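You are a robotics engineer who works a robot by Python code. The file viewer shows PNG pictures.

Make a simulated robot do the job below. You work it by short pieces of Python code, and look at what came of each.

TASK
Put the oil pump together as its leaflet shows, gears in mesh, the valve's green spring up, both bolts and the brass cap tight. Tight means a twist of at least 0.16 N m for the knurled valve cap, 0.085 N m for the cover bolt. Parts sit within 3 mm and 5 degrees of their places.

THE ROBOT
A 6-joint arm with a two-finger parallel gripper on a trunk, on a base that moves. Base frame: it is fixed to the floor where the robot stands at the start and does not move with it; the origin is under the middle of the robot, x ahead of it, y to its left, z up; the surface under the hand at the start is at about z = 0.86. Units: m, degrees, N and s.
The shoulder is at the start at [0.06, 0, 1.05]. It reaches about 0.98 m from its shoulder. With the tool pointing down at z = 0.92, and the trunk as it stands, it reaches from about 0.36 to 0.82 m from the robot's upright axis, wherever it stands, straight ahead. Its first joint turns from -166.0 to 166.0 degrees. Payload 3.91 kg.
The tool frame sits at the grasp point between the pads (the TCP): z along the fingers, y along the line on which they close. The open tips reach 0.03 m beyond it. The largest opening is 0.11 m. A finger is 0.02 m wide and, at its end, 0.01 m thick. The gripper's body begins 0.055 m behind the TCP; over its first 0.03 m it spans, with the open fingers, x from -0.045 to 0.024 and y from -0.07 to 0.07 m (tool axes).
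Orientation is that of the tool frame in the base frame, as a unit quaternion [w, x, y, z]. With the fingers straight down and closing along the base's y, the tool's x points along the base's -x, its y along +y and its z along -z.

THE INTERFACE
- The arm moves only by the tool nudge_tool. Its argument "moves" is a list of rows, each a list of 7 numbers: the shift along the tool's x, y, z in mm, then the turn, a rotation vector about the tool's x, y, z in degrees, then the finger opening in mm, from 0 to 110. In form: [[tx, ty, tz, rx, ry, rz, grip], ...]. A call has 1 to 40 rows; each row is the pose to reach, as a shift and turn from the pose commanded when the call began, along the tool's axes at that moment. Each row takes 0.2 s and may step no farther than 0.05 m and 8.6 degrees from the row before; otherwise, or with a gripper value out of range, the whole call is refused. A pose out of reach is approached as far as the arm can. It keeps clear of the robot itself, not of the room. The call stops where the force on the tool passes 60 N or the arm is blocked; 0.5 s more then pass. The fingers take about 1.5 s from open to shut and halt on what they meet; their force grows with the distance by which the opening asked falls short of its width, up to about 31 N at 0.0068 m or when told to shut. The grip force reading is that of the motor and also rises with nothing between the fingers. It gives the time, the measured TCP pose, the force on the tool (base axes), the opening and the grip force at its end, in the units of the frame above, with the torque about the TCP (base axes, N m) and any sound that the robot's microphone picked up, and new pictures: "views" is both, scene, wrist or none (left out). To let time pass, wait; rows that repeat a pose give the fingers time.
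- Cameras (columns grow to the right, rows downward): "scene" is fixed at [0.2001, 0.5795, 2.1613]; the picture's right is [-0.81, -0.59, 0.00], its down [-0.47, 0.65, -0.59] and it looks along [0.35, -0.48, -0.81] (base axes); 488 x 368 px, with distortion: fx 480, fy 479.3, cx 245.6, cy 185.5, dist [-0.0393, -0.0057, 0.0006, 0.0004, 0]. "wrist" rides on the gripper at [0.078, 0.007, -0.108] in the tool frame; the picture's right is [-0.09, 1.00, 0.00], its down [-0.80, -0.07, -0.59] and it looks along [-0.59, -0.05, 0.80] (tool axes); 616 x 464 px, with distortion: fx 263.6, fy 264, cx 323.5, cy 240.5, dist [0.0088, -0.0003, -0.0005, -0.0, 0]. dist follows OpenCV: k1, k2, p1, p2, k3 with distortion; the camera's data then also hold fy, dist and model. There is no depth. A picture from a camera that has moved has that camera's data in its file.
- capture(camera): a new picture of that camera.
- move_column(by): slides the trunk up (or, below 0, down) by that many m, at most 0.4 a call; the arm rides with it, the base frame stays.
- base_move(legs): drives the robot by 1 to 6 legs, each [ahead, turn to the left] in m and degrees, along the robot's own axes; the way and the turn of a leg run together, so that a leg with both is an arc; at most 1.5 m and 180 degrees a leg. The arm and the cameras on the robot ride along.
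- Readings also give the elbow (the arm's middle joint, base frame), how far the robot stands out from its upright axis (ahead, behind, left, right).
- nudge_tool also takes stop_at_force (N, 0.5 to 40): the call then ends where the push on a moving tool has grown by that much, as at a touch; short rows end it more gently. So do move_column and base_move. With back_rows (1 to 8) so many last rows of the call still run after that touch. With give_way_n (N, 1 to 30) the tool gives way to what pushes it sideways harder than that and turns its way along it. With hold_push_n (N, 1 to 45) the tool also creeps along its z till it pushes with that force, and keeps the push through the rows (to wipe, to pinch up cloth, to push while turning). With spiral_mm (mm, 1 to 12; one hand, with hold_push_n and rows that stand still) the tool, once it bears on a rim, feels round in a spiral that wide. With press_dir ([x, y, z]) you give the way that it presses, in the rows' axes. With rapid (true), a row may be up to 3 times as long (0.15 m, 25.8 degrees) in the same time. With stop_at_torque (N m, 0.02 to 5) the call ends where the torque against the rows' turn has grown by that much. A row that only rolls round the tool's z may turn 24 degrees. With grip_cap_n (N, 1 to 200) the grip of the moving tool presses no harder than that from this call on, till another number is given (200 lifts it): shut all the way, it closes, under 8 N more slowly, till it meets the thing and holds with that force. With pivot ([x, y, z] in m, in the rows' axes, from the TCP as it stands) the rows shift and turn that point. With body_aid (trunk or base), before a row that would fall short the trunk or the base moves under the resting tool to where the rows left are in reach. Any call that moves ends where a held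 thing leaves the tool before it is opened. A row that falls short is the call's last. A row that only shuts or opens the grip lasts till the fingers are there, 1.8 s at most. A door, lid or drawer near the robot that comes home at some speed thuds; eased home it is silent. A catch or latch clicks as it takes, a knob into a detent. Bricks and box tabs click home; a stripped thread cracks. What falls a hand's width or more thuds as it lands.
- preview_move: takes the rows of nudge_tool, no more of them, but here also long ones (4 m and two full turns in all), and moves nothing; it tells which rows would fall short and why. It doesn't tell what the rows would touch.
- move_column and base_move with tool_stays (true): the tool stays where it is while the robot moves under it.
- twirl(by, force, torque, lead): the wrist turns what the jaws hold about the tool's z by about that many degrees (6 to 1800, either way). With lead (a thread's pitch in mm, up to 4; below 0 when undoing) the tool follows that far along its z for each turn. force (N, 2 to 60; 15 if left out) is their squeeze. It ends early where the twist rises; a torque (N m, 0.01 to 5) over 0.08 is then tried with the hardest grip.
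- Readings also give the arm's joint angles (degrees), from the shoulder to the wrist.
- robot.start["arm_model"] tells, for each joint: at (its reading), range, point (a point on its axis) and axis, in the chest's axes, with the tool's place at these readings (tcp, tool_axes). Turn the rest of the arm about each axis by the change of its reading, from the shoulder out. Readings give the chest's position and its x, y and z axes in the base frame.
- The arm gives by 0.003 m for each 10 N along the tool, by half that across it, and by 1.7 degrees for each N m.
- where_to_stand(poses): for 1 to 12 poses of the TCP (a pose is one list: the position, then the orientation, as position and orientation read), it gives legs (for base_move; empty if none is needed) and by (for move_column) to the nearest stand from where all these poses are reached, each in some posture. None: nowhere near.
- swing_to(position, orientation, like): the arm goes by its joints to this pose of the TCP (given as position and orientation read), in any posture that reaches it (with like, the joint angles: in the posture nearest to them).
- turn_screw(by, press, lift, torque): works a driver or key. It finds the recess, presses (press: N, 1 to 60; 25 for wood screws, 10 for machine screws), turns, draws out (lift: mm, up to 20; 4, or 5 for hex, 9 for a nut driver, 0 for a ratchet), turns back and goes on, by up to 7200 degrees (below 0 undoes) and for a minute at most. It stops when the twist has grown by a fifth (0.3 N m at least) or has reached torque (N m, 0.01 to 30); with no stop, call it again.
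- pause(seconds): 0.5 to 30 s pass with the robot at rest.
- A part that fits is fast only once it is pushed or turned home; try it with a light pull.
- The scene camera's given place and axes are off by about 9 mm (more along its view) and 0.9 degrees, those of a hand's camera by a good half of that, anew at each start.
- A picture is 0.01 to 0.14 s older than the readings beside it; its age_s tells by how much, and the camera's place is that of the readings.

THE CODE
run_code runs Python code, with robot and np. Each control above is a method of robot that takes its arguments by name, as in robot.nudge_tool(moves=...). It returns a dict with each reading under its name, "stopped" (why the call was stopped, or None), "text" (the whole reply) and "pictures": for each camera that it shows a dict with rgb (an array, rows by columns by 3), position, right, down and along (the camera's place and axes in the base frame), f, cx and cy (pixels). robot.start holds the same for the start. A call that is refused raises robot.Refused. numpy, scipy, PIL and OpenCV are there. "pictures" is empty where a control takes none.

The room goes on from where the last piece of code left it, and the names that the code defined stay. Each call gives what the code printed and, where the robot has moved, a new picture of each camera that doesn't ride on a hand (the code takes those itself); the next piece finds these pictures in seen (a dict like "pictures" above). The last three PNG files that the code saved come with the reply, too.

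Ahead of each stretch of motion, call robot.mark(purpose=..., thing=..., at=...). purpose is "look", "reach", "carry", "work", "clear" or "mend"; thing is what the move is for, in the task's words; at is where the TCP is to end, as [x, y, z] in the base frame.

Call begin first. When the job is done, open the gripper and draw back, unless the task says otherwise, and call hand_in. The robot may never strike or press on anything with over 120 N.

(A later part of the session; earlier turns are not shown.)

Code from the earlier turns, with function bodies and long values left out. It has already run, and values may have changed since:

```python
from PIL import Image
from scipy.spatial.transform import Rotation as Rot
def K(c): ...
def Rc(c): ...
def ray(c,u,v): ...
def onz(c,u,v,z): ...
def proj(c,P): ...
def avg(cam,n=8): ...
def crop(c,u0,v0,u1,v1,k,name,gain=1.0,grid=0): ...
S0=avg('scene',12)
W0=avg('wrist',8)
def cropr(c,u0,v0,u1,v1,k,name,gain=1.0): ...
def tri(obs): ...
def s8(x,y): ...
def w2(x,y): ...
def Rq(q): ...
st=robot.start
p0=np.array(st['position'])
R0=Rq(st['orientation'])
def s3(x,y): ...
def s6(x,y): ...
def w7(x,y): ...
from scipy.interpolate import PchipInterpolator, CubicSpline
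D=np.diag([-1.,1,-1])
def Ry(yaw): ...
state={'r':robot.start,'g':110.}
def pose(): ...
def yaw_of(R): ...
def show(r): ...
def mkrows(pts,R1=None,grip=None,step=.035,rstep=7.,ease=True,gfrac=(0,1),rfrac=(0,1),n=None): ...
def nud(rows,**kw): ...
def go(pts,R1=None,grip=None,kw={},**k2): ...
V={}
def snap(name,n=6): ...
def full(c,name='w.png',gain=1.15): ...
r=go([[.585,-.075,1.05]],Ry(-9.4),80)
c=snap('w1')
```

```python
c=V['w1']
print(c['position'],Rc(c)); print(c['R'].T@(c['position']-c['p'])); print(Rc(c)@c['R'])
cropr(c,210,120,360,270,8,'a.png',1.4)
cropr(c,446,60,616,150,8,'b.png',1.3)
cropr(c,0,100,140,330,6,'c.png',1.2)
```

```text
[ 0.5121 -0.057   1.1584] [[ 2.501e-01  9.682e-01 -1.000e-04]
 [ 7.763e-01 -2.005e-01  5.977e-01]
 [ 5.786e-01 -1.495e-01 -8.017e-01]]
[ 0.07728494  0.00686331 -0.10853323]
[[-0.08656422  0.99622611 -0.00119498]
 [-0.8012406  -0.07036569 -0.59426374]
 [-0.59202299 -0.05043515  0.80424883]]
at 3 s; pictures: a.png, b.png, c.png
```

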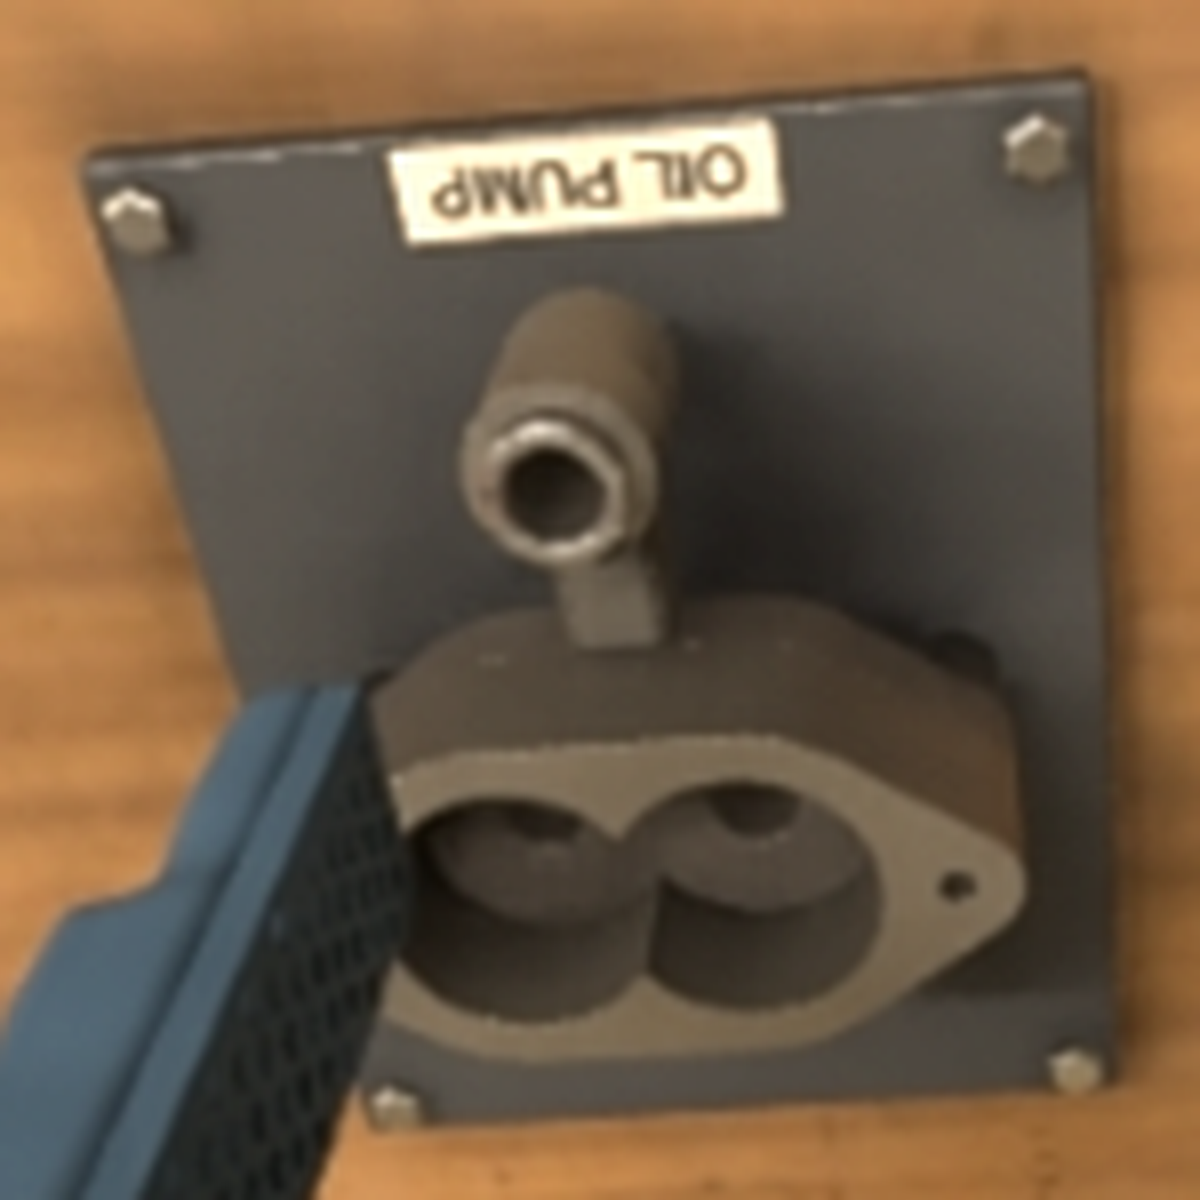

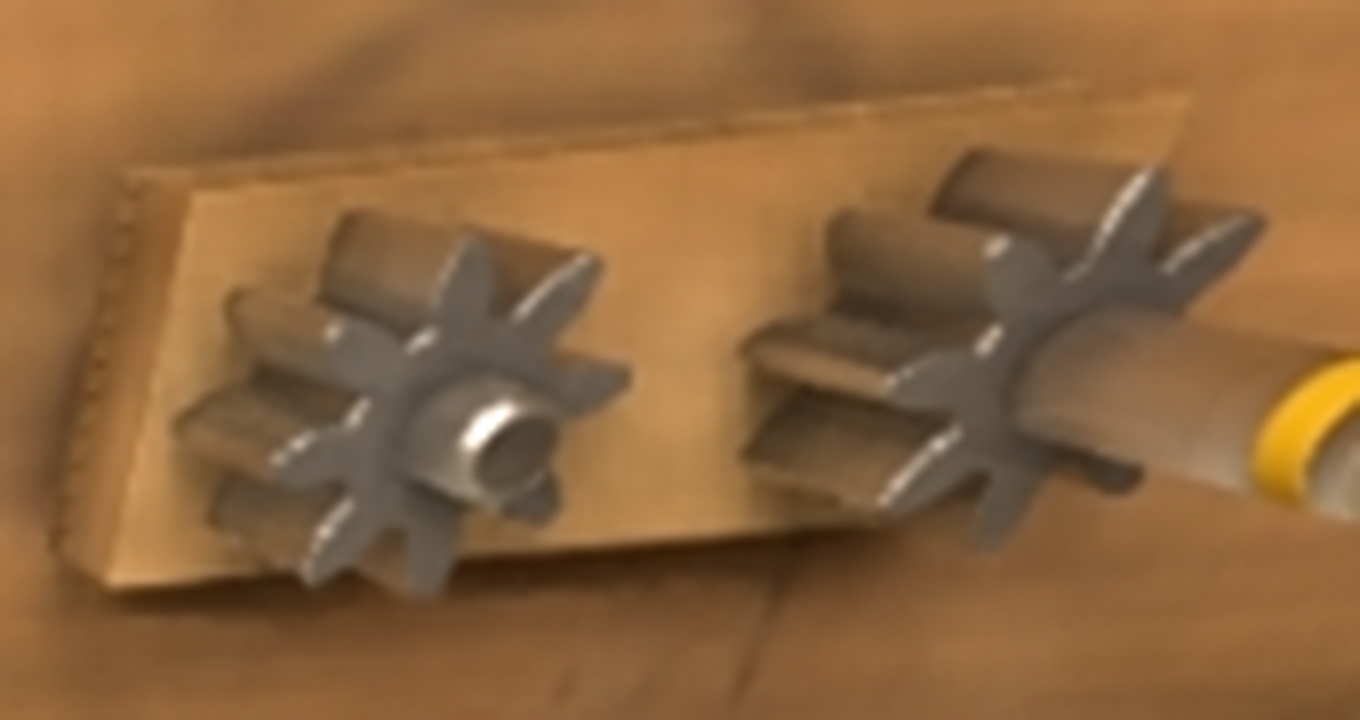

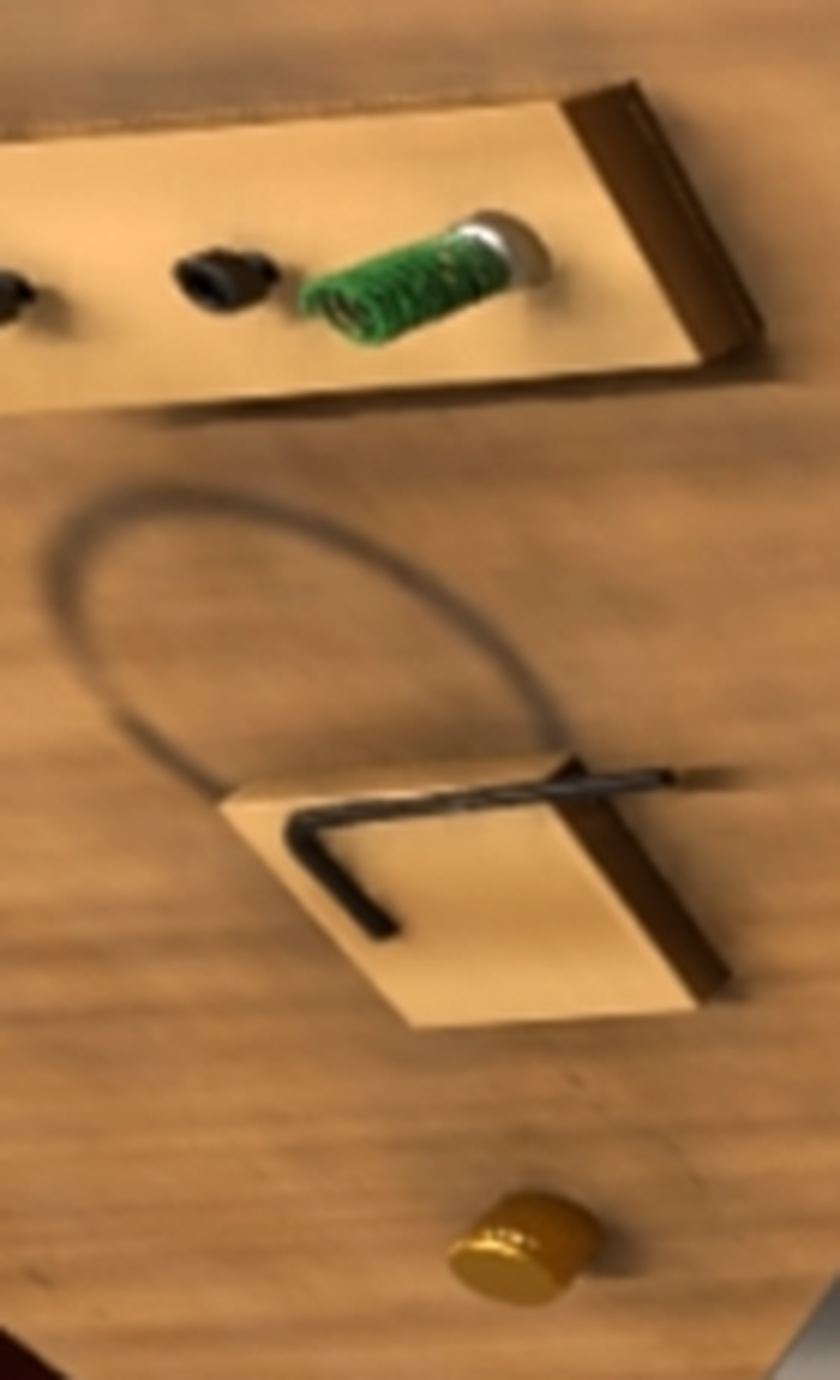

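```python
print(robot.capture(camera='wrist')['text'])
r=go([[.60,.06,1.035],[.615,.158,1.0]],Ry(-9.4),40)
c=snap('w2'); full(c)
print(c['R'].T@(c['position']-c['p'])); print(Rc(c)@c['R'])
cropr(c,250,130,390,270,8,'a.png',1.3)
```

```text
taken
t 5.4 p [0.6148 0.1602 1.0017] yaw -9.29 z [-0.0053  0.0085 -1.    ] F [0.1, -0.7, 0.3] M [0.01, 0.02, -0.02] w 0.0399 gf 0.0 stop None
[ 0.07735191  0.00469481 -0.10845774]
[[-0.08668686  0.9962994  -0.00131661]
 [-0.7993599  -0.07026513 -0.5967524 ]
 [-0.59466815 -0.05067639  0.80242045]]
at 5 s; pictures: scene, w.png, a.png
```

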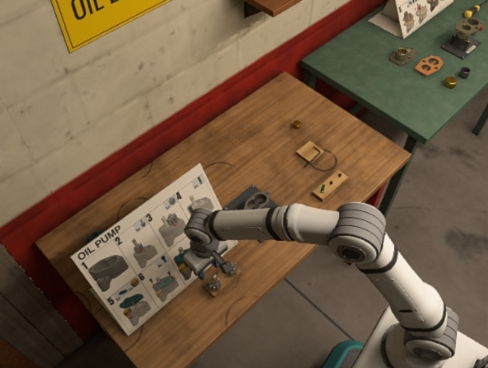

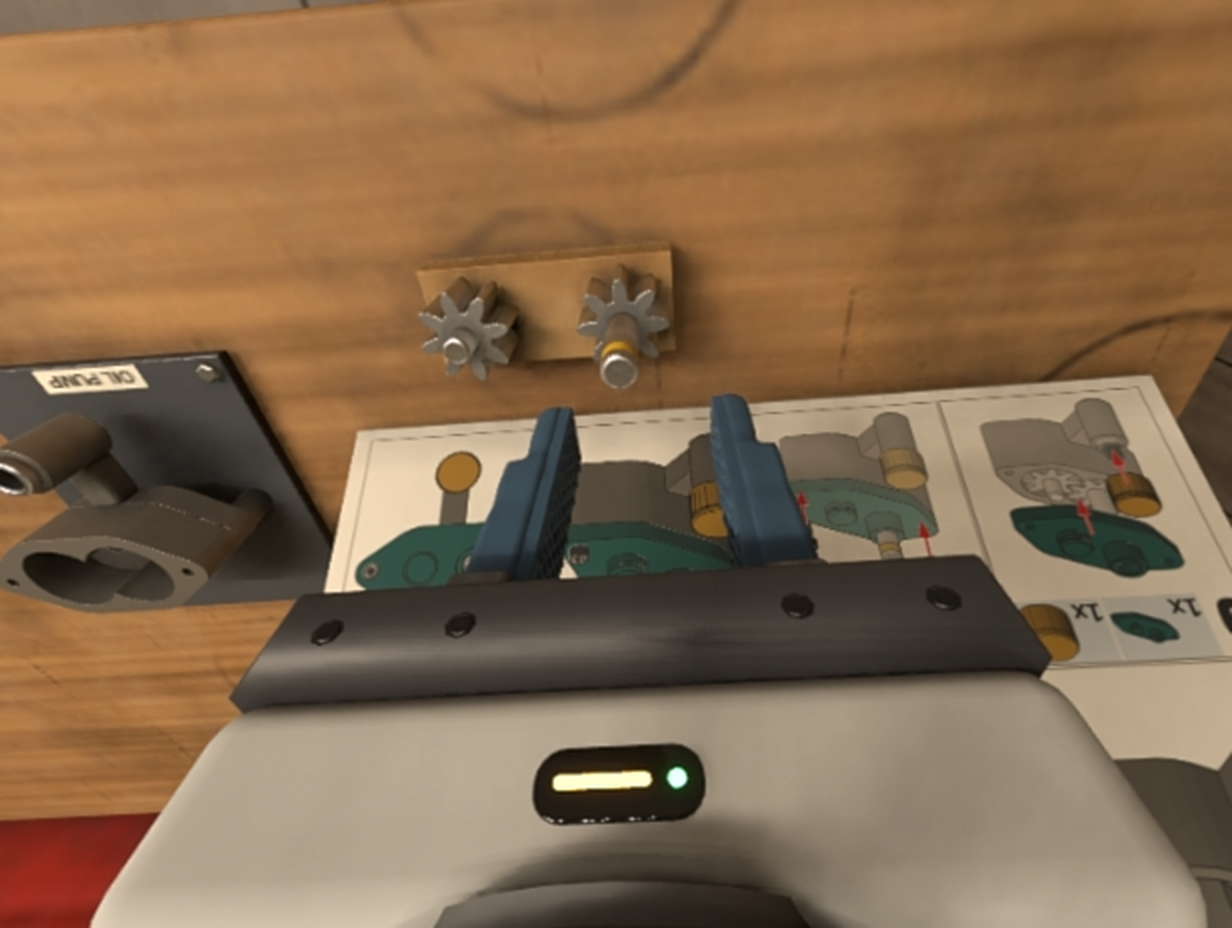

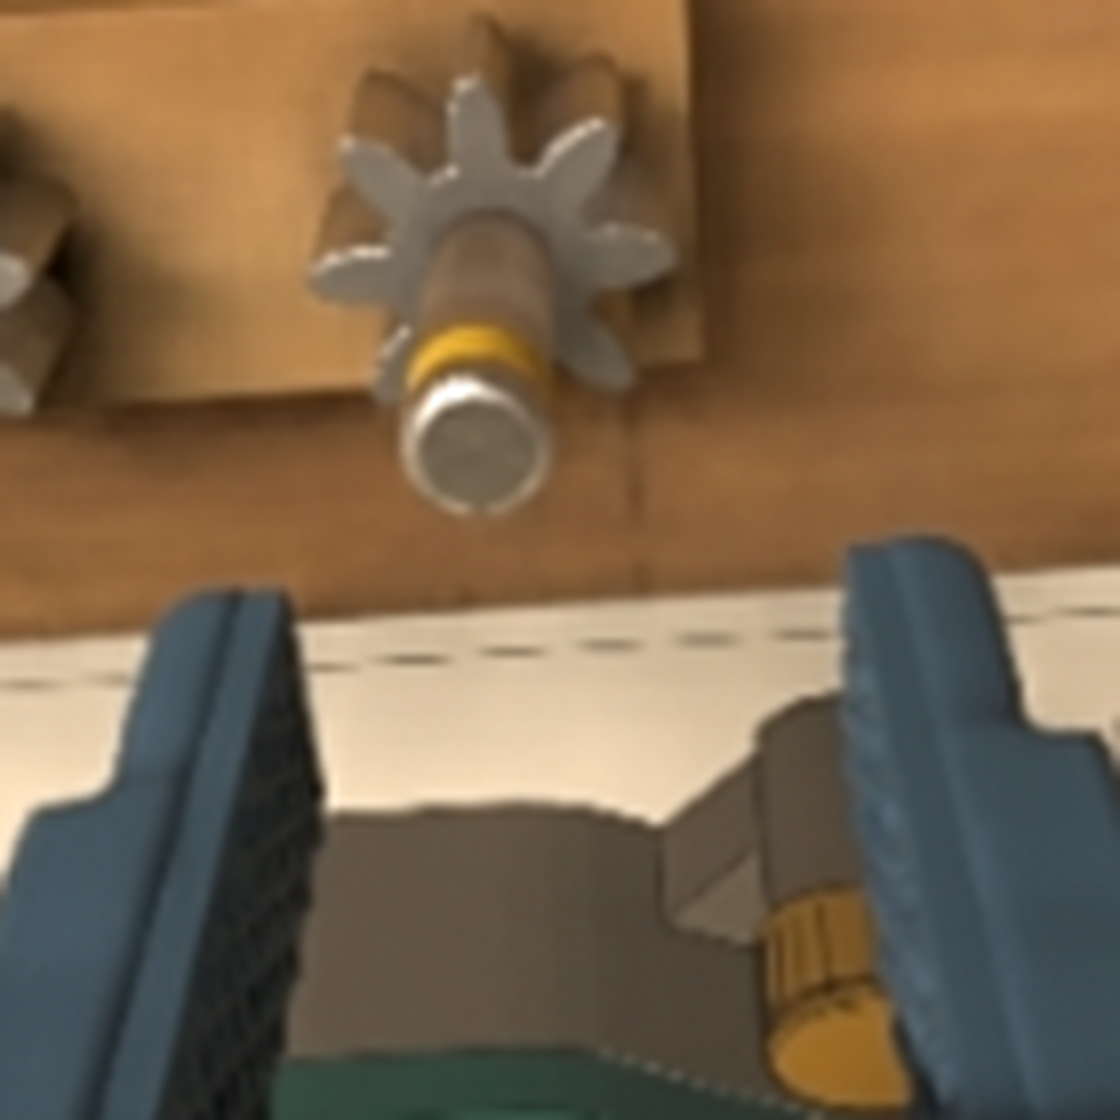

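```python
def orth(M):
    u,s,vt=np.linalg.svd(M); return u@vt
Rs=Rq(robot.start['orientation']); ps=np.array(robot.start['position'])
Rct=orth(Rc(W0)@Rs)  # rows cam axes in tool
tct=Rs.T@(W0['position']-ps)
def tcp_from(c):
    R=orth(Rc(c)).T@Rct; return c['position']-R@tct,R
# commanded chain
cp=np.array([.3911,-.1771,1.1493]);cR=D.copy()
def chain(cp,cR,pm,Rm,pt,Rt): return cp+cR@Rm.T@(np.array(pt)-pm), cR@Rm.T@Rt
def pr(n,p,R): print(n,p.round(4),'yaw %.2f'%yaw_of(R),R[:,2].round(4))
pr('w0',*tcp_from(W0))
cp,cR=chain(cp,cR,ps,Rs,[.585,-.075,1.05],Ry(-9.4)); pr('cmd1',cp,cR); pr('w1',*tcp_from(V['w1']))
cp,cR=chain(cp,cR,V['w1']['p'],V['w1']['R'],[.615,.158,1.0],Ry(-9.4)); pr('cmd2',cp,cR); pr('w2',*tcp_from(V['w2']))
for i in range(3):
    q=robot.capture(camera='wrist'); pr('again',*tcp_from(q['pictures']['wrist']))
print(q['taken'])
c=V['w2']
cropr(c,195,115,345,205,9,'a.png',1.3)
cropr(c,0,165,180,315,7,'b.png',1.4)
```

```text
w0 [ 0.3907 -0.1776  1.1492] yaw -0.00 [-0.002  0.    -1.   ]
cmd1 [ 0.5856 -0.0745  1.0505] yaw -9.40 [ 0.002  0.    -1.   ]
w1 [ 0.5877 -0.0766  1.0507] yaw -9.38 [ 0.0022 -0.001  -1.    ]
cmd2 [0.6124 0.1605 1.0008] yaw -9.28 [-0.0018  0.0023 -1.    ]
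w2 [0.6148 0.1581 1.0024] yaw -9.16 [-0.0039  0.0091 -1.    ]
again [0.6148 0.1581 1.0024] yaw -9.16 [-0.0039  0.0091 -1.    ]
again [0.6148 0.1581 1.0024] yaw -9.16 [-0.0039  0.0091 -1.    ]
again [0.6148 0.1581 1.0024] yaw -9.16 [-0.0039  0.0091 -1.    ]
at 5 s; pictures: a.png, b.png
```

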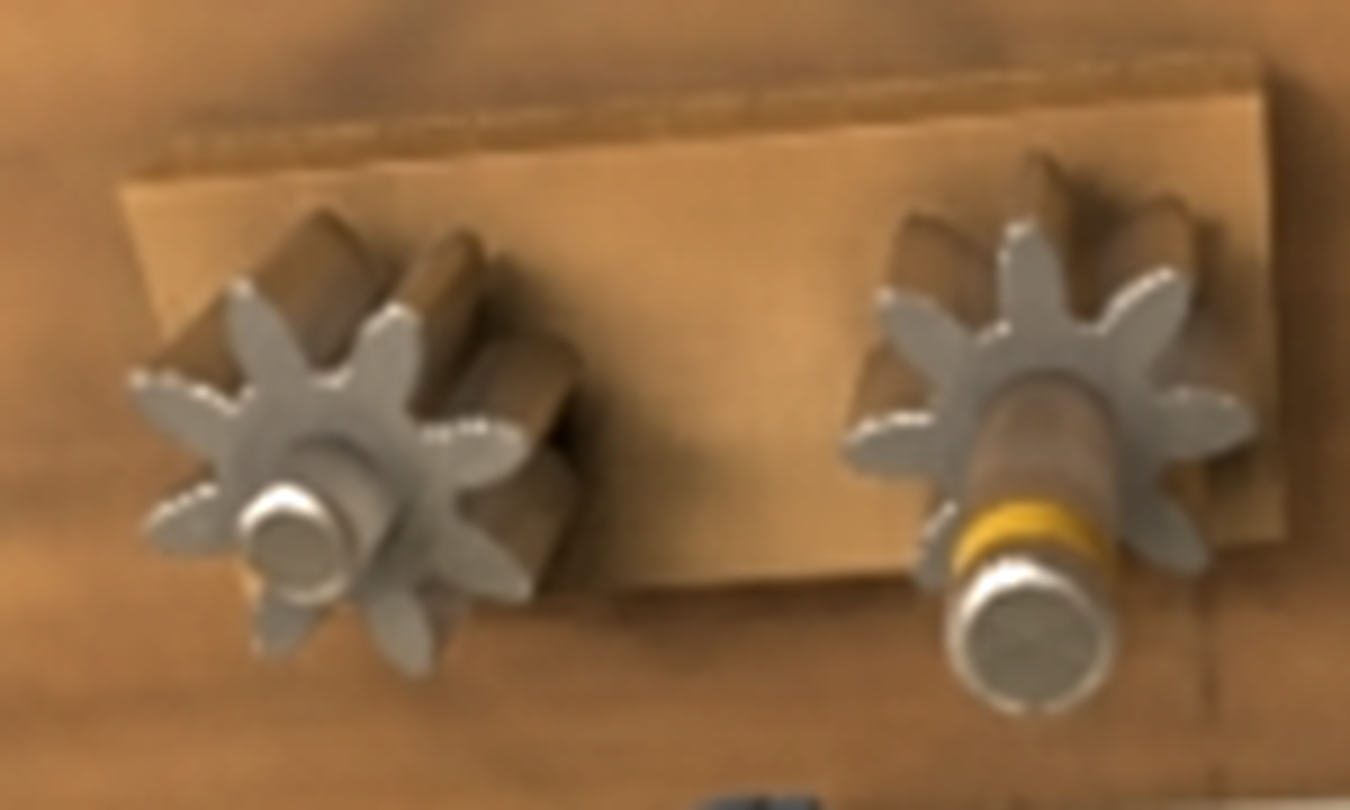

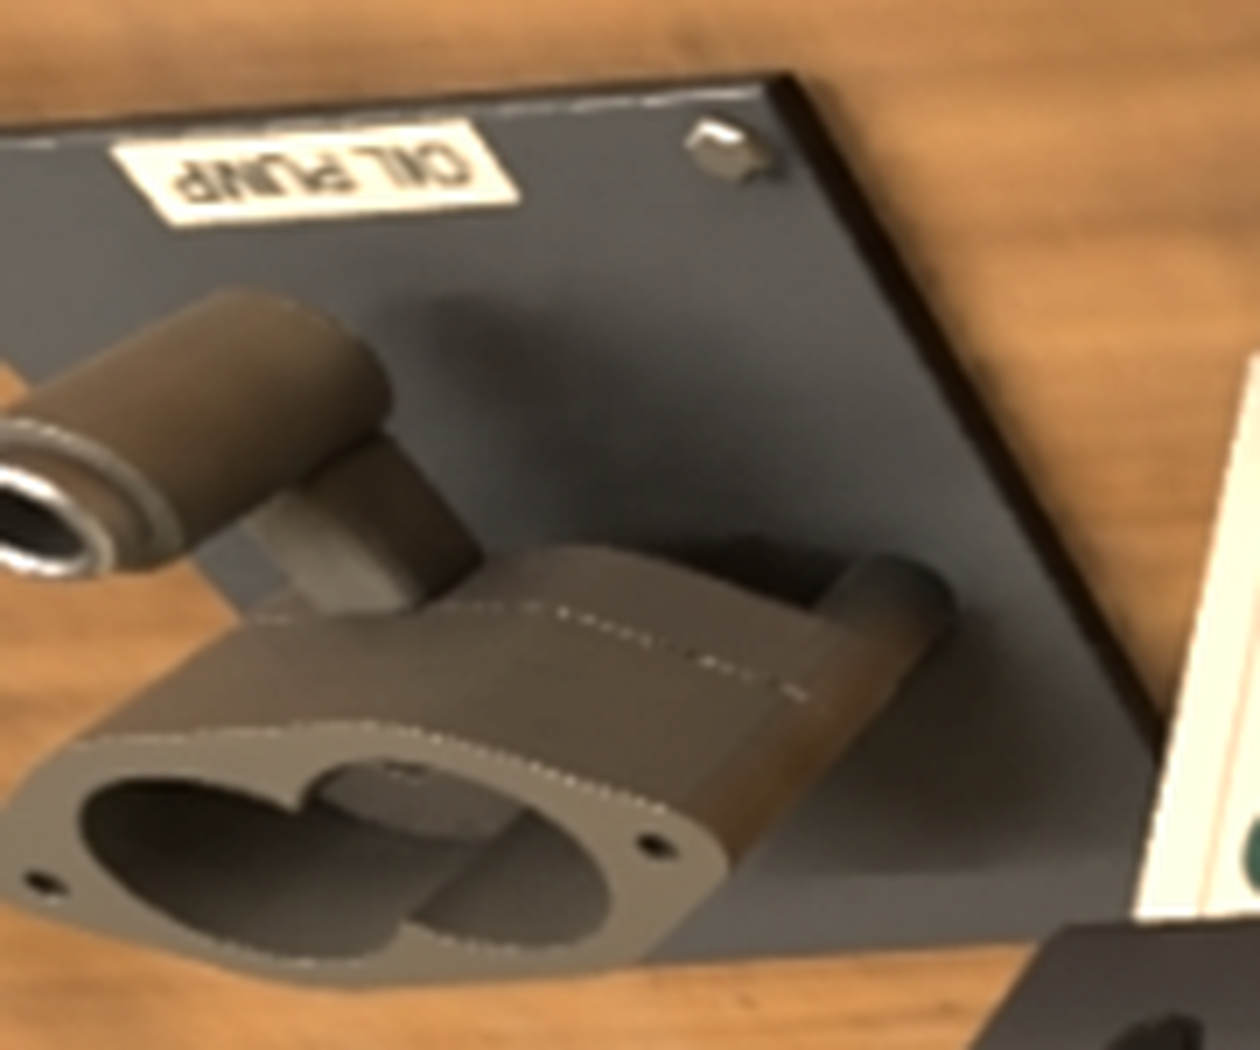

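```python
from scipy.optimize import least_squares
def px(u0,v0,k): return lambda x,y:(u0+(x+.0)/k-.5,v0+(y+.0)/k-.5)
for n,c in V.items(): c['p'],c['R']=tcp_from(c)
OBS=[]  # view,name,u,v,sig
def add(view,f,d,sig=.4):
    for n,(x,y) in d.items(): OBS.append((view,n,*f(x,y),sig))
add('w0',px(300,200,10),dict(sL=(979,333),sR=(298,285),l1=(503,258),l2=(792,278),l3=(783,345),l4=(492,322),hR=(352,836),vb=(660,595)))
add('w0',px(450,200,7),dict(it=(304,318),st=(668,420),b1=(176,147),b2=(615,178)),.6)
add('w0',px(160,180,9),dict(bolt2=(270,303),vt=(738,420),r2=(893,222),r3=(912,418)),.6)
add('w1',px(210,120,8),dict(sL=(1035,151),sR=(131,222),l1=(388,153),l2=(773,118),l3=(782,213),l4=(410,245),hL=(957,886),vb=(555,491)))
add('w1',px(446,60,8),dict(it=(517,451),b1=(190,196),b2=(1193,93),i0=(470,232),i1=(592,257),i2=(631,379),i4=(424,596),i5=(311,578),i6=(275,463),i7=(333,328),
    d0=(1152,170),d1=(1258,218),d4=(987,548),d5=(882,505),d6=(887,388),d7=(997,240)),.6)
add('w1',px(0,100,6),dict(vt=(343,313),r2=(561,101),r3=(701,362)),.6)
add('w2',px(0,165,7),dict(sL=(717,152),l1=(112,146),l2=(470,118),l3=(521,202),l4=(175,227),hL=(655,845),hR=(44,884)))
add('w2',px(195,115,9),dict(it=(290,551),st=(1031,645),b1=(120,187),b2=(1262,92),i0=(240,284),i1=(404,308),i2=(526,443),i3=(528,592),i4=(421,676),i5=(267,653),i6=(145,535),i7=(134,381),
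    d0=(1018,224),d1=(1177,273),d2=(1254,416),d3=(1199,568),d6=(844,449),d7=(884,293)),.5)
FOBS=[] # view, sx, sy, u, v
def addf(view,f,L):
    for sx,sy,x,y in L: FOBS.append((view,sx,sy,*f(x,y)))
addf('w0',px(200,195,16),[(1,-1,508,205),(-1,-1,640,605)])
addf('w0',px(395,180,16),[(1,1,283,222),(-1,1,228,645)])
addf('w1',px(210,120,8),[(1,-1,365,682),(-1,-1,412,885)])
addf('w2',px(250,130,8),[(1,-1,287,592),(-1,-1,328,800),(1,1,846,548)])
for n in ('i0','i1','i2','i4','i5','i6','i7','d0','d1','d6','d7'):
    o=[(V[v],u,w) for v,m,u,w,s in OBS if m==n]; print(n,*tri(o))
```

```text
i0 [0.58143962 0.08468444 0.89886926] [0.0, 0.0]
i1 [0.58705186 0.09759798 0.89892494] [0.0002, 0.0002]
i2 [0.60065525 0.10340301 0.89976557] [0.0002, 0.0002]
i4 [0.61933332 0.0845333  0.8998265 ] [0.0001, 0.0001]
i5 [0.61358222 0.07144638 0.90007444] [0.0003, 0.0003]
i6 [0.59971772 0.06617288 0.90025164] [0.0, 0.0]
i7 [0.58710257 0.0715676  0.89896404] [0.0003, 0.0003]
d0 [0.59329473 0.15191953 0.89965364] [0.0001, 0.0001]
d1 [0.60088499 0.16414951 0.8995666 ] [0.0003, 0.0003]
d6 [0.60870814 0.13097199 0.89939122] [0.0004, 0.0004]
d7 [0.59630647 0.13880283 0.89894213] [0.0003, 0.0003]
at 5 s; pictures: none, as the robot has not moved
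```

```python
CAL=np.zeros(6)
def camfrom(c,p,R,cal):
    d=dict(c); M=Rot.from_rotvec(cal[3:]).as_matrix()
    A=(R@M@Rct.T).T
    d['position']=p+R@(tct+cal[:3]); d['right'],d['down'],d['along']=A; return d
def fproj(c,P):
    X=(np.atleast_2d(P)-c['position'])@Rc(c).T; x=X[:,0]/X[:,2];y=X[:,1]/X[:,2];k1,k2,p1,p2,k3=c['dist'];r2=x*x+y*y
    s=1+k1*r2+k2*r2*r2
    return np.c_[c['f']*(x*s+2*p1*x*y+p2*(r2+2*x*x))+c['cx'],c['fy']*(y*s+p1*(r2+2*y*y)+2*p2*x*y)+c['cy']]
PT={};DV={}
def BA(verbose=True,sp=.0004,sr=.1):
    global CAL,FG
    views=sorted({o[0] for o in OBS}); 
    names=sorted({o[1] for o in OBS if sum(q[1]==o[1] for q in OBS)>1})
    P0=np.array([PT[n] if n in PT else tri([(V[v],u,w) for v,m,u,w,s in OBS if m==n])[0] for n in names])
    nv=len(views)
    def unpack(x): return x[:6],x[6:9],x[9:9+6*nv].reshape(nv,6),x[9+6*nv:].reshape(-1,3)
    def res(x,det=False):
        cal,fg,dv,P=unpack(x)
        cams={v:camfrom(V[v],V[v]['p']+dv[i,:3],Rot.from_rotvec(dv[i,3:]).as_matrix()@V[v]['R'],cal) for i,v in enumerate(views)}
        out=[];lab=[]
        for v,n,u,w,s in OBS:
            if n in names: out.append((fproj(cams[v],P[names.index(n)])[0]-[u,w])/s); lab.append((v,n,s))
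        c0=camfrom(W0,np.zeros(3),np.eye(3),cal)
        for v,sx,sy,u,w in FOBS:
            out.append((fproj(c0,np.array([sx*fg[0],sy*(V[v]['w']/2+fg[1]),fg[2]]))[0]-[u,w])/.4); lab.append((v,'f%d%d'%(sx,sy),.4))
        if det: return out,lab
        return np.r_[np.ravel(out),cal[:3]/.005,cal[3:]/np.radians(.5),(fg-[.0095,0,.03])/[.001,.0005,.001],(dv/np.r_[[sp]*3,[np.radians(sr)]*3]).ravel()]
    x0=np.r_[CAL,.0095,0,.03,np.zeros(6*nv),P0.ravel()]
    s=least_squares(res,x0,x_scale=.001,loss='soft_l1',f_scale=2.)
    cal,fg,dv,P=unpack(s.x); CAL=cal.copy(); FG=fg.copy()
    cov=np.linalg.inv(s.jac.T@s.jac); sd=np.sqrt(np.diag(cov))
    for n,p in zip(names,P): PT[n]=p
    for v,d in zip(views,dv): DV[v]=d
    print('cal mm',(cal[:3]*1e3).round(2),'+-',(sd[:3]*1e3).round(2),'deg',np.degrees(cal[3:]).round(2),'+-',np.degrees(sd[3:6]).round(2),'fg',(fg*1e3).round(2),'cost',s.cost,len(s.fun))
    if verbose:
        for v,d in zip(views,dv): print(v,(d[:3]*1e3).round(2),np.degrees(d[3:]).round(2))
        for n,p in zip(names,P): print(n,p.round(4),end='; ')
        print()
    o,l=res(s.x,True)
    print('big',[(a[0],a[1],(b*a[2]).round(1).tolist()) for a,b in zip(l,o) if np.abs(b).max()>2])
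def C(v):
    c=V[v]; d=DV.get(v,np.zeros(6)); return camfrom(c,c['p']+d[:3],Rot.from_rotvec(d[3:]).as_matrix()@c['R'],CAL)
BA()
```

```text
cal mm [10.03  1.48 -9.05] +- [0.76 0.57 1.37] deg [-0.07 -0.07 -0.25] +- [0.17 0.21 0.11] fg [ 9.64  1.74 30.29] cost 22.853353671984944 169
w0 [-0.05  0.15 -0.  ] [ 0.06  0.02 -0.  ]
w1 [ 0.24 -0.22 -0.04] [-0.02 -0.03 -0.01]
w2 [-0.18  0.06  0.04] [-0.04  0.    0.01]
b1 [0.5665 0.07   0.8822]; b2 [0.5843 0.1778 0.8836]; d0 [0.5837 0.1554 0.9089]; d1 [0.5912 0.1676 0.9088]; d6 [0.5991 0.1345 0.9086]; d7 [0.5867 0.1423 0.9081]; hL [ 0.6615 -0.0879  0.9315]; hR [ 0.6468 -0.1772  0.9309]; i0 [0.5722 0.0881 0.9081]; i1 [0.5777 0.101  0.9081]; i2 [0.5912 0.1069 0.909 ]; i4 [0.61   0.0881 0.9091]; i5 [0.6043 0.075  0.9093]; i6 [0.5905 0.0697 0.9095]; i7 [0.5778 0.075  0.9081]; it [0.5911 0.0879 0.9224]; l1 [ 0.5661 -0.1434  0.8707]; l2 [ 0.5745 -0.0914  0.8709]; l3 [ 0.5868 -0.0932  0.8725]; l4 [ 0.5784 -0.1452  0.8715]; r2 [ 0.5043 -0.2923  0.8799]; r3 [ 0.5469 -0.2988  0.8817]; sL [ 0.5863 -0.058   0.8749]; sR [ 0.5653 -0.1799  0.8748]; st [0.6023 0.1528 0.9527]; vb [ 0.5954 -0.1219  0.9294]; vt [ 0.5216 -0.3169  0.9174]; 
big [('w2', 'f-1-1', [0.2, -1.0])]
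at 5 s; pictures: none, as the robot has not moved
```

```python
def settle():
    c=robot.capture(camera='wrist')['pictures']['wrist']; state['pose']=tcp_from(c); return state['pose']
def pose(): return state['pose']
def nud(rows,**kw):
    r=robot.nudge_tool(moves=rows,**kw); state['r']=r; state['g']=rows[-1][6]; show(r); pr('   rest',*settle())
    extra=[l for l in r['text'].split('\n') if l.split(':')[0] not in ('time','position','orientation','force','moment','gripper_width','grip_force','joint angles','elbow','trunk travel left (down, up)','robot x, y, heading','stands out','chest position','chest axes',"joints allow a turn about the tool's z of")]
    if extra: print('   ',extra)
    return r
def snap(name,n=6):
    c=avg('wrist',n); c['p'],c['R']=tcp_from(c); state['pose']=(c['p'],c['R']); c['w']=state['r']['gripper_width']; V[name]=c; return c
settle()
c2=C('w2')
T=np.array([onz(c2,u,w,.9088) for v,m,u,w,s in OBS if v=='w2' and m[0]=='d'])
def fitc(T):
    A=np.c_[2*T[:,:2],np.ones(len(T))];s=np.linalg.lstsq(A,(T[:,:2]**2).sum(1),rcond=None)[0];return s[:2],np.sqrt(s[2]+s[:2]@s[:2])
cc,rr=fitc(T);print(cc,rr,np.degrees(np.arctan2(T[:,1]-cc[1],T[:,0]-cc[0]))%45)
T=np.array([onz(c2,u,w,.9088) for v,m,u,w,s in OBS if v=='w2' and m[0]=='i' and m!='it'])
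ci,ri=fitc(T);print(ci,ri,np.degrees(np.arctan2(T[:,1]-ci[1],T[:,0]-ci[0]))%45)
robot.mark(purpose='reach',thing='drive gear',at=[.6023,.1528,.953])
r=go([[.6035,.1533,.98],[.6023,.1528,.953]],Ry(-9.4),24,step=.015)
c=snap('w3'); full(c); cropr(c,250,150,390,290,8,'a.png',1.3)
```

```text
[0.60226361 0.1527924 ] 0.018705392429060202 [37.1729955  37.01027396 36.52988562 33.66910729 34.4549577  33.45124196]
[0.59118858 0.08816322] 0.018849223582801094 [44.37166494  1.20562428 44.59680281 44.27836247 44.44493599 44.56494829
 44.00855898 43.44279849]
t 7.3 p [0.6003 0.1548 0.9507] yaw -9.40 z [ 0.0018 -0.0022 -1.    ] F [-0.1, 0.0, -0.4] M [0.0, 0.0, 0.0] w 0.0239 gf 0.1 stop None
   rest [0.5997 0.1546 0.9508] yaw -9.47 [ 0.     -0.0033 -1.    ]
at 7 s; pictures: scene, w.png, a.png
```

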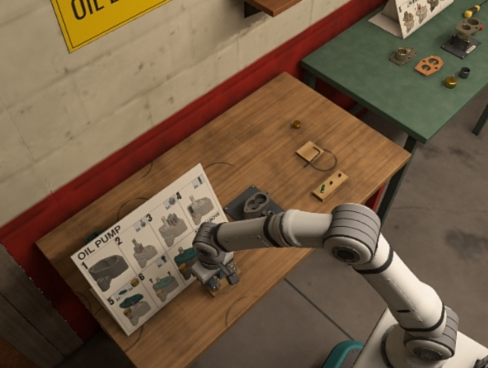

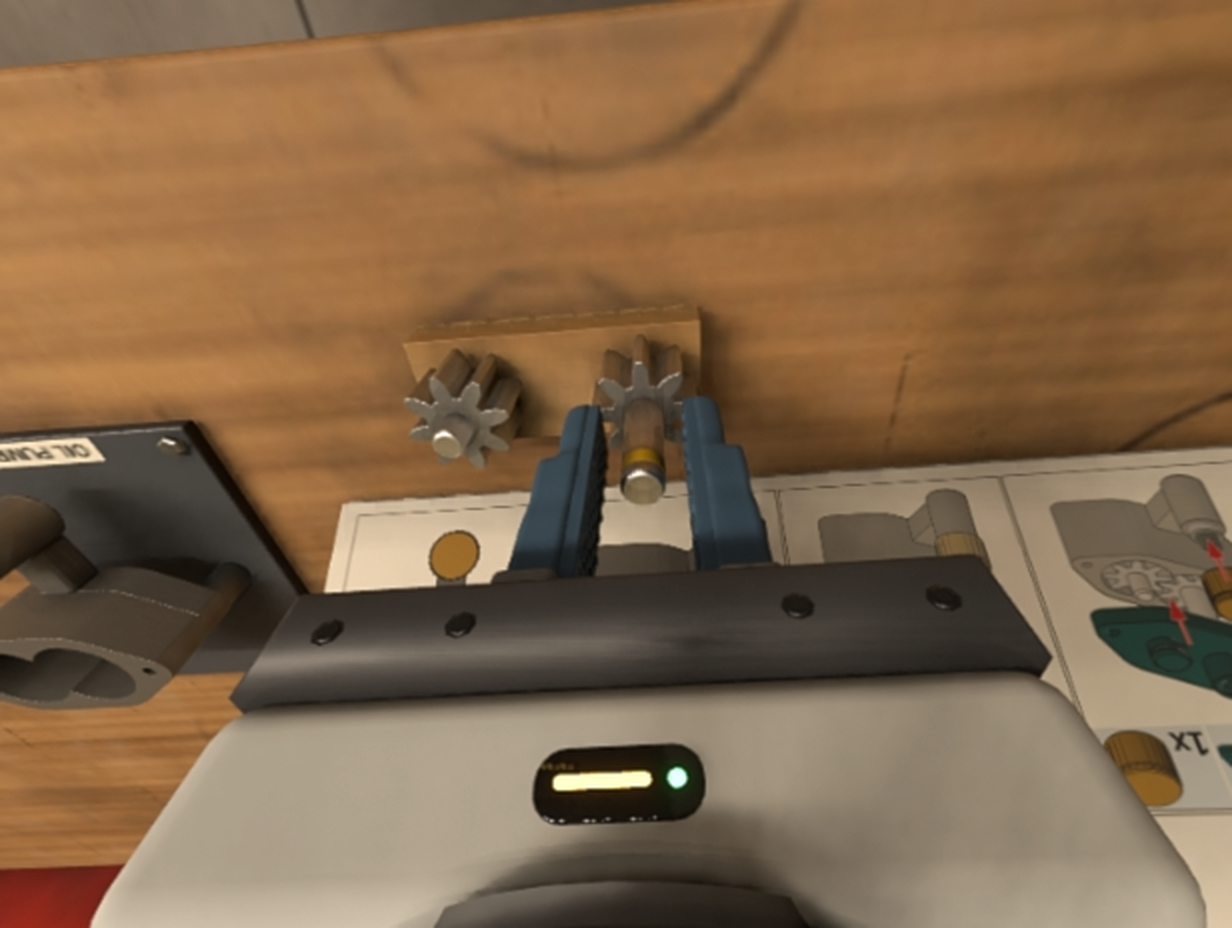

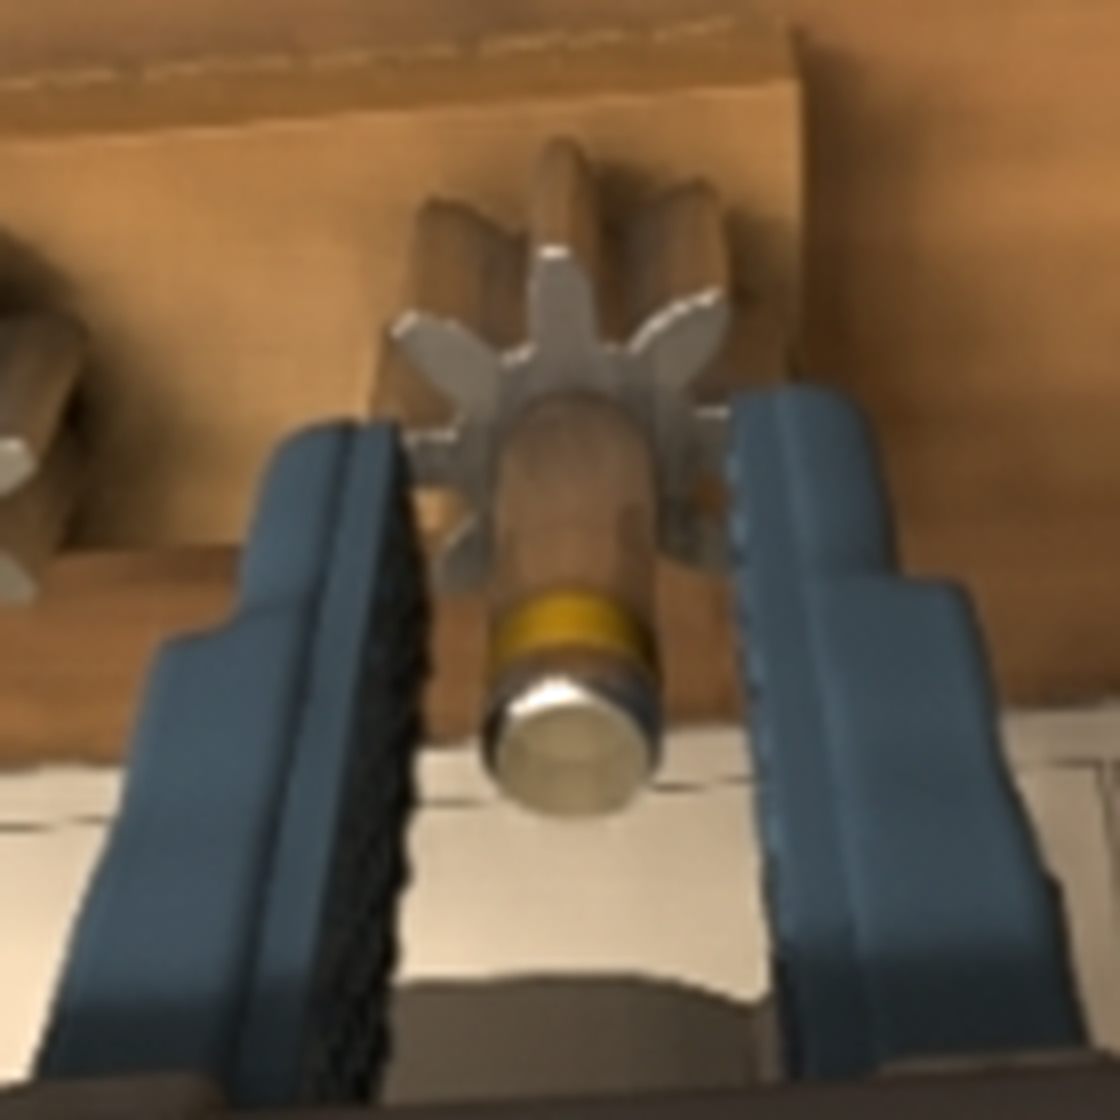

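```python
cp,cR=chain(cp,cR,V['w2']['p'],V['w2']['R'],[.6023,.1528,.953],Ry(-9.4)); pr('cmd3',cp,cR)
add('w3',px(250,150,8),dict(st=(572,761),d0=(553,249),d1=(716,292),d7=(401,321),b2=(797,82)),.5)
addf('w3',px(250,150,8),[(1,-1,395,424),(1,1,729,396)])
c=V['w3']
cropr(c,0,200,130,360,8,'a.png',1.3); cropr(c,190,155,290,245,12,'b.png',1.3)
BA()
```

```text
cmd3 [0.6    0.1548 0.9514] yaw -9.52 [ 0.002  -0.0068 -1.    ]
cal mm [ 8.78  1.88 -8.02] +- [0.68 0.54 1.29] deg [ 0.05  0.12 -0.21] +- [0.16 0.2  0.11] fg [ 9.52  1.28 30.31] cost 31.454112277639265 189
w0 [-0.04  0.14  0.08] [0.07 0.   0.02]
w1 [ 0.06 -0.28 -0.24] [-0.05 -0.   -0.01]
w2 [-0.51  0.66 -0.14] [-0.    0.02  0.01]
w3 [ 0.47 -0.44  0.31] [-0.01 -0.01 -0.  ]
b1 [0.5668 0.0699 0.8797]; b2 [0.5848 0.1782 0.8805]; d0 [0.5843 0.156  0.9057]; d1 [0.5916 0.1682 0.9054]; d6 [0.5997 0.1347 0.9057]; d7 [0.5872 0.1424 0.9056]; hL [ 0.662  -0.0884  0.9293]; hR [ 0.6471 -0.1777  0.929 ]; i0 [0.5725 0.0881 0.9056]; i1 [0.5781 0.1011 0.9055]; i2 [0.5917 0.107  0.9064]; i4 [0.6105 0.0881 0.9065]; i5 [0.6048 0.0749 0.9067]; i6 [0.5909 0.0696 0.907 ]; i7 [0.5782 0.0749 0.9057]; it [0.5916 0.0879 0.9199]; l1 [ 0.566  -0.1439  0.8689]; l2 [ 0.5746 -0.0919  0.8689]; l3 [ 0.5868 -0.0938  0.8704]; l4 [ 0.5784 -0.1458  0.8696]; r2 [ 0.5041 -0.2927  0.8791]; r3 [ 0.5467 -0.2992  0.8808]; sL [ 0.5864 -0.0585  0.8728]; sR [ 0.5652 -0.1804  0.8732]; st [0.6034 0.1532 0.9491]; vb [ 0.5957 -0.1224  0.9275]; vt [ 0.5215 -0.3172  0.9166]; 
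big [('w1', 'f1-1', [-0.7, 0.8]), ('w2', 'f-1-1', [0.4, -1.0]), ('w2', 'f11', [-1.0, -0.0])]
at 7 s; pictures: a.png, b.png
```

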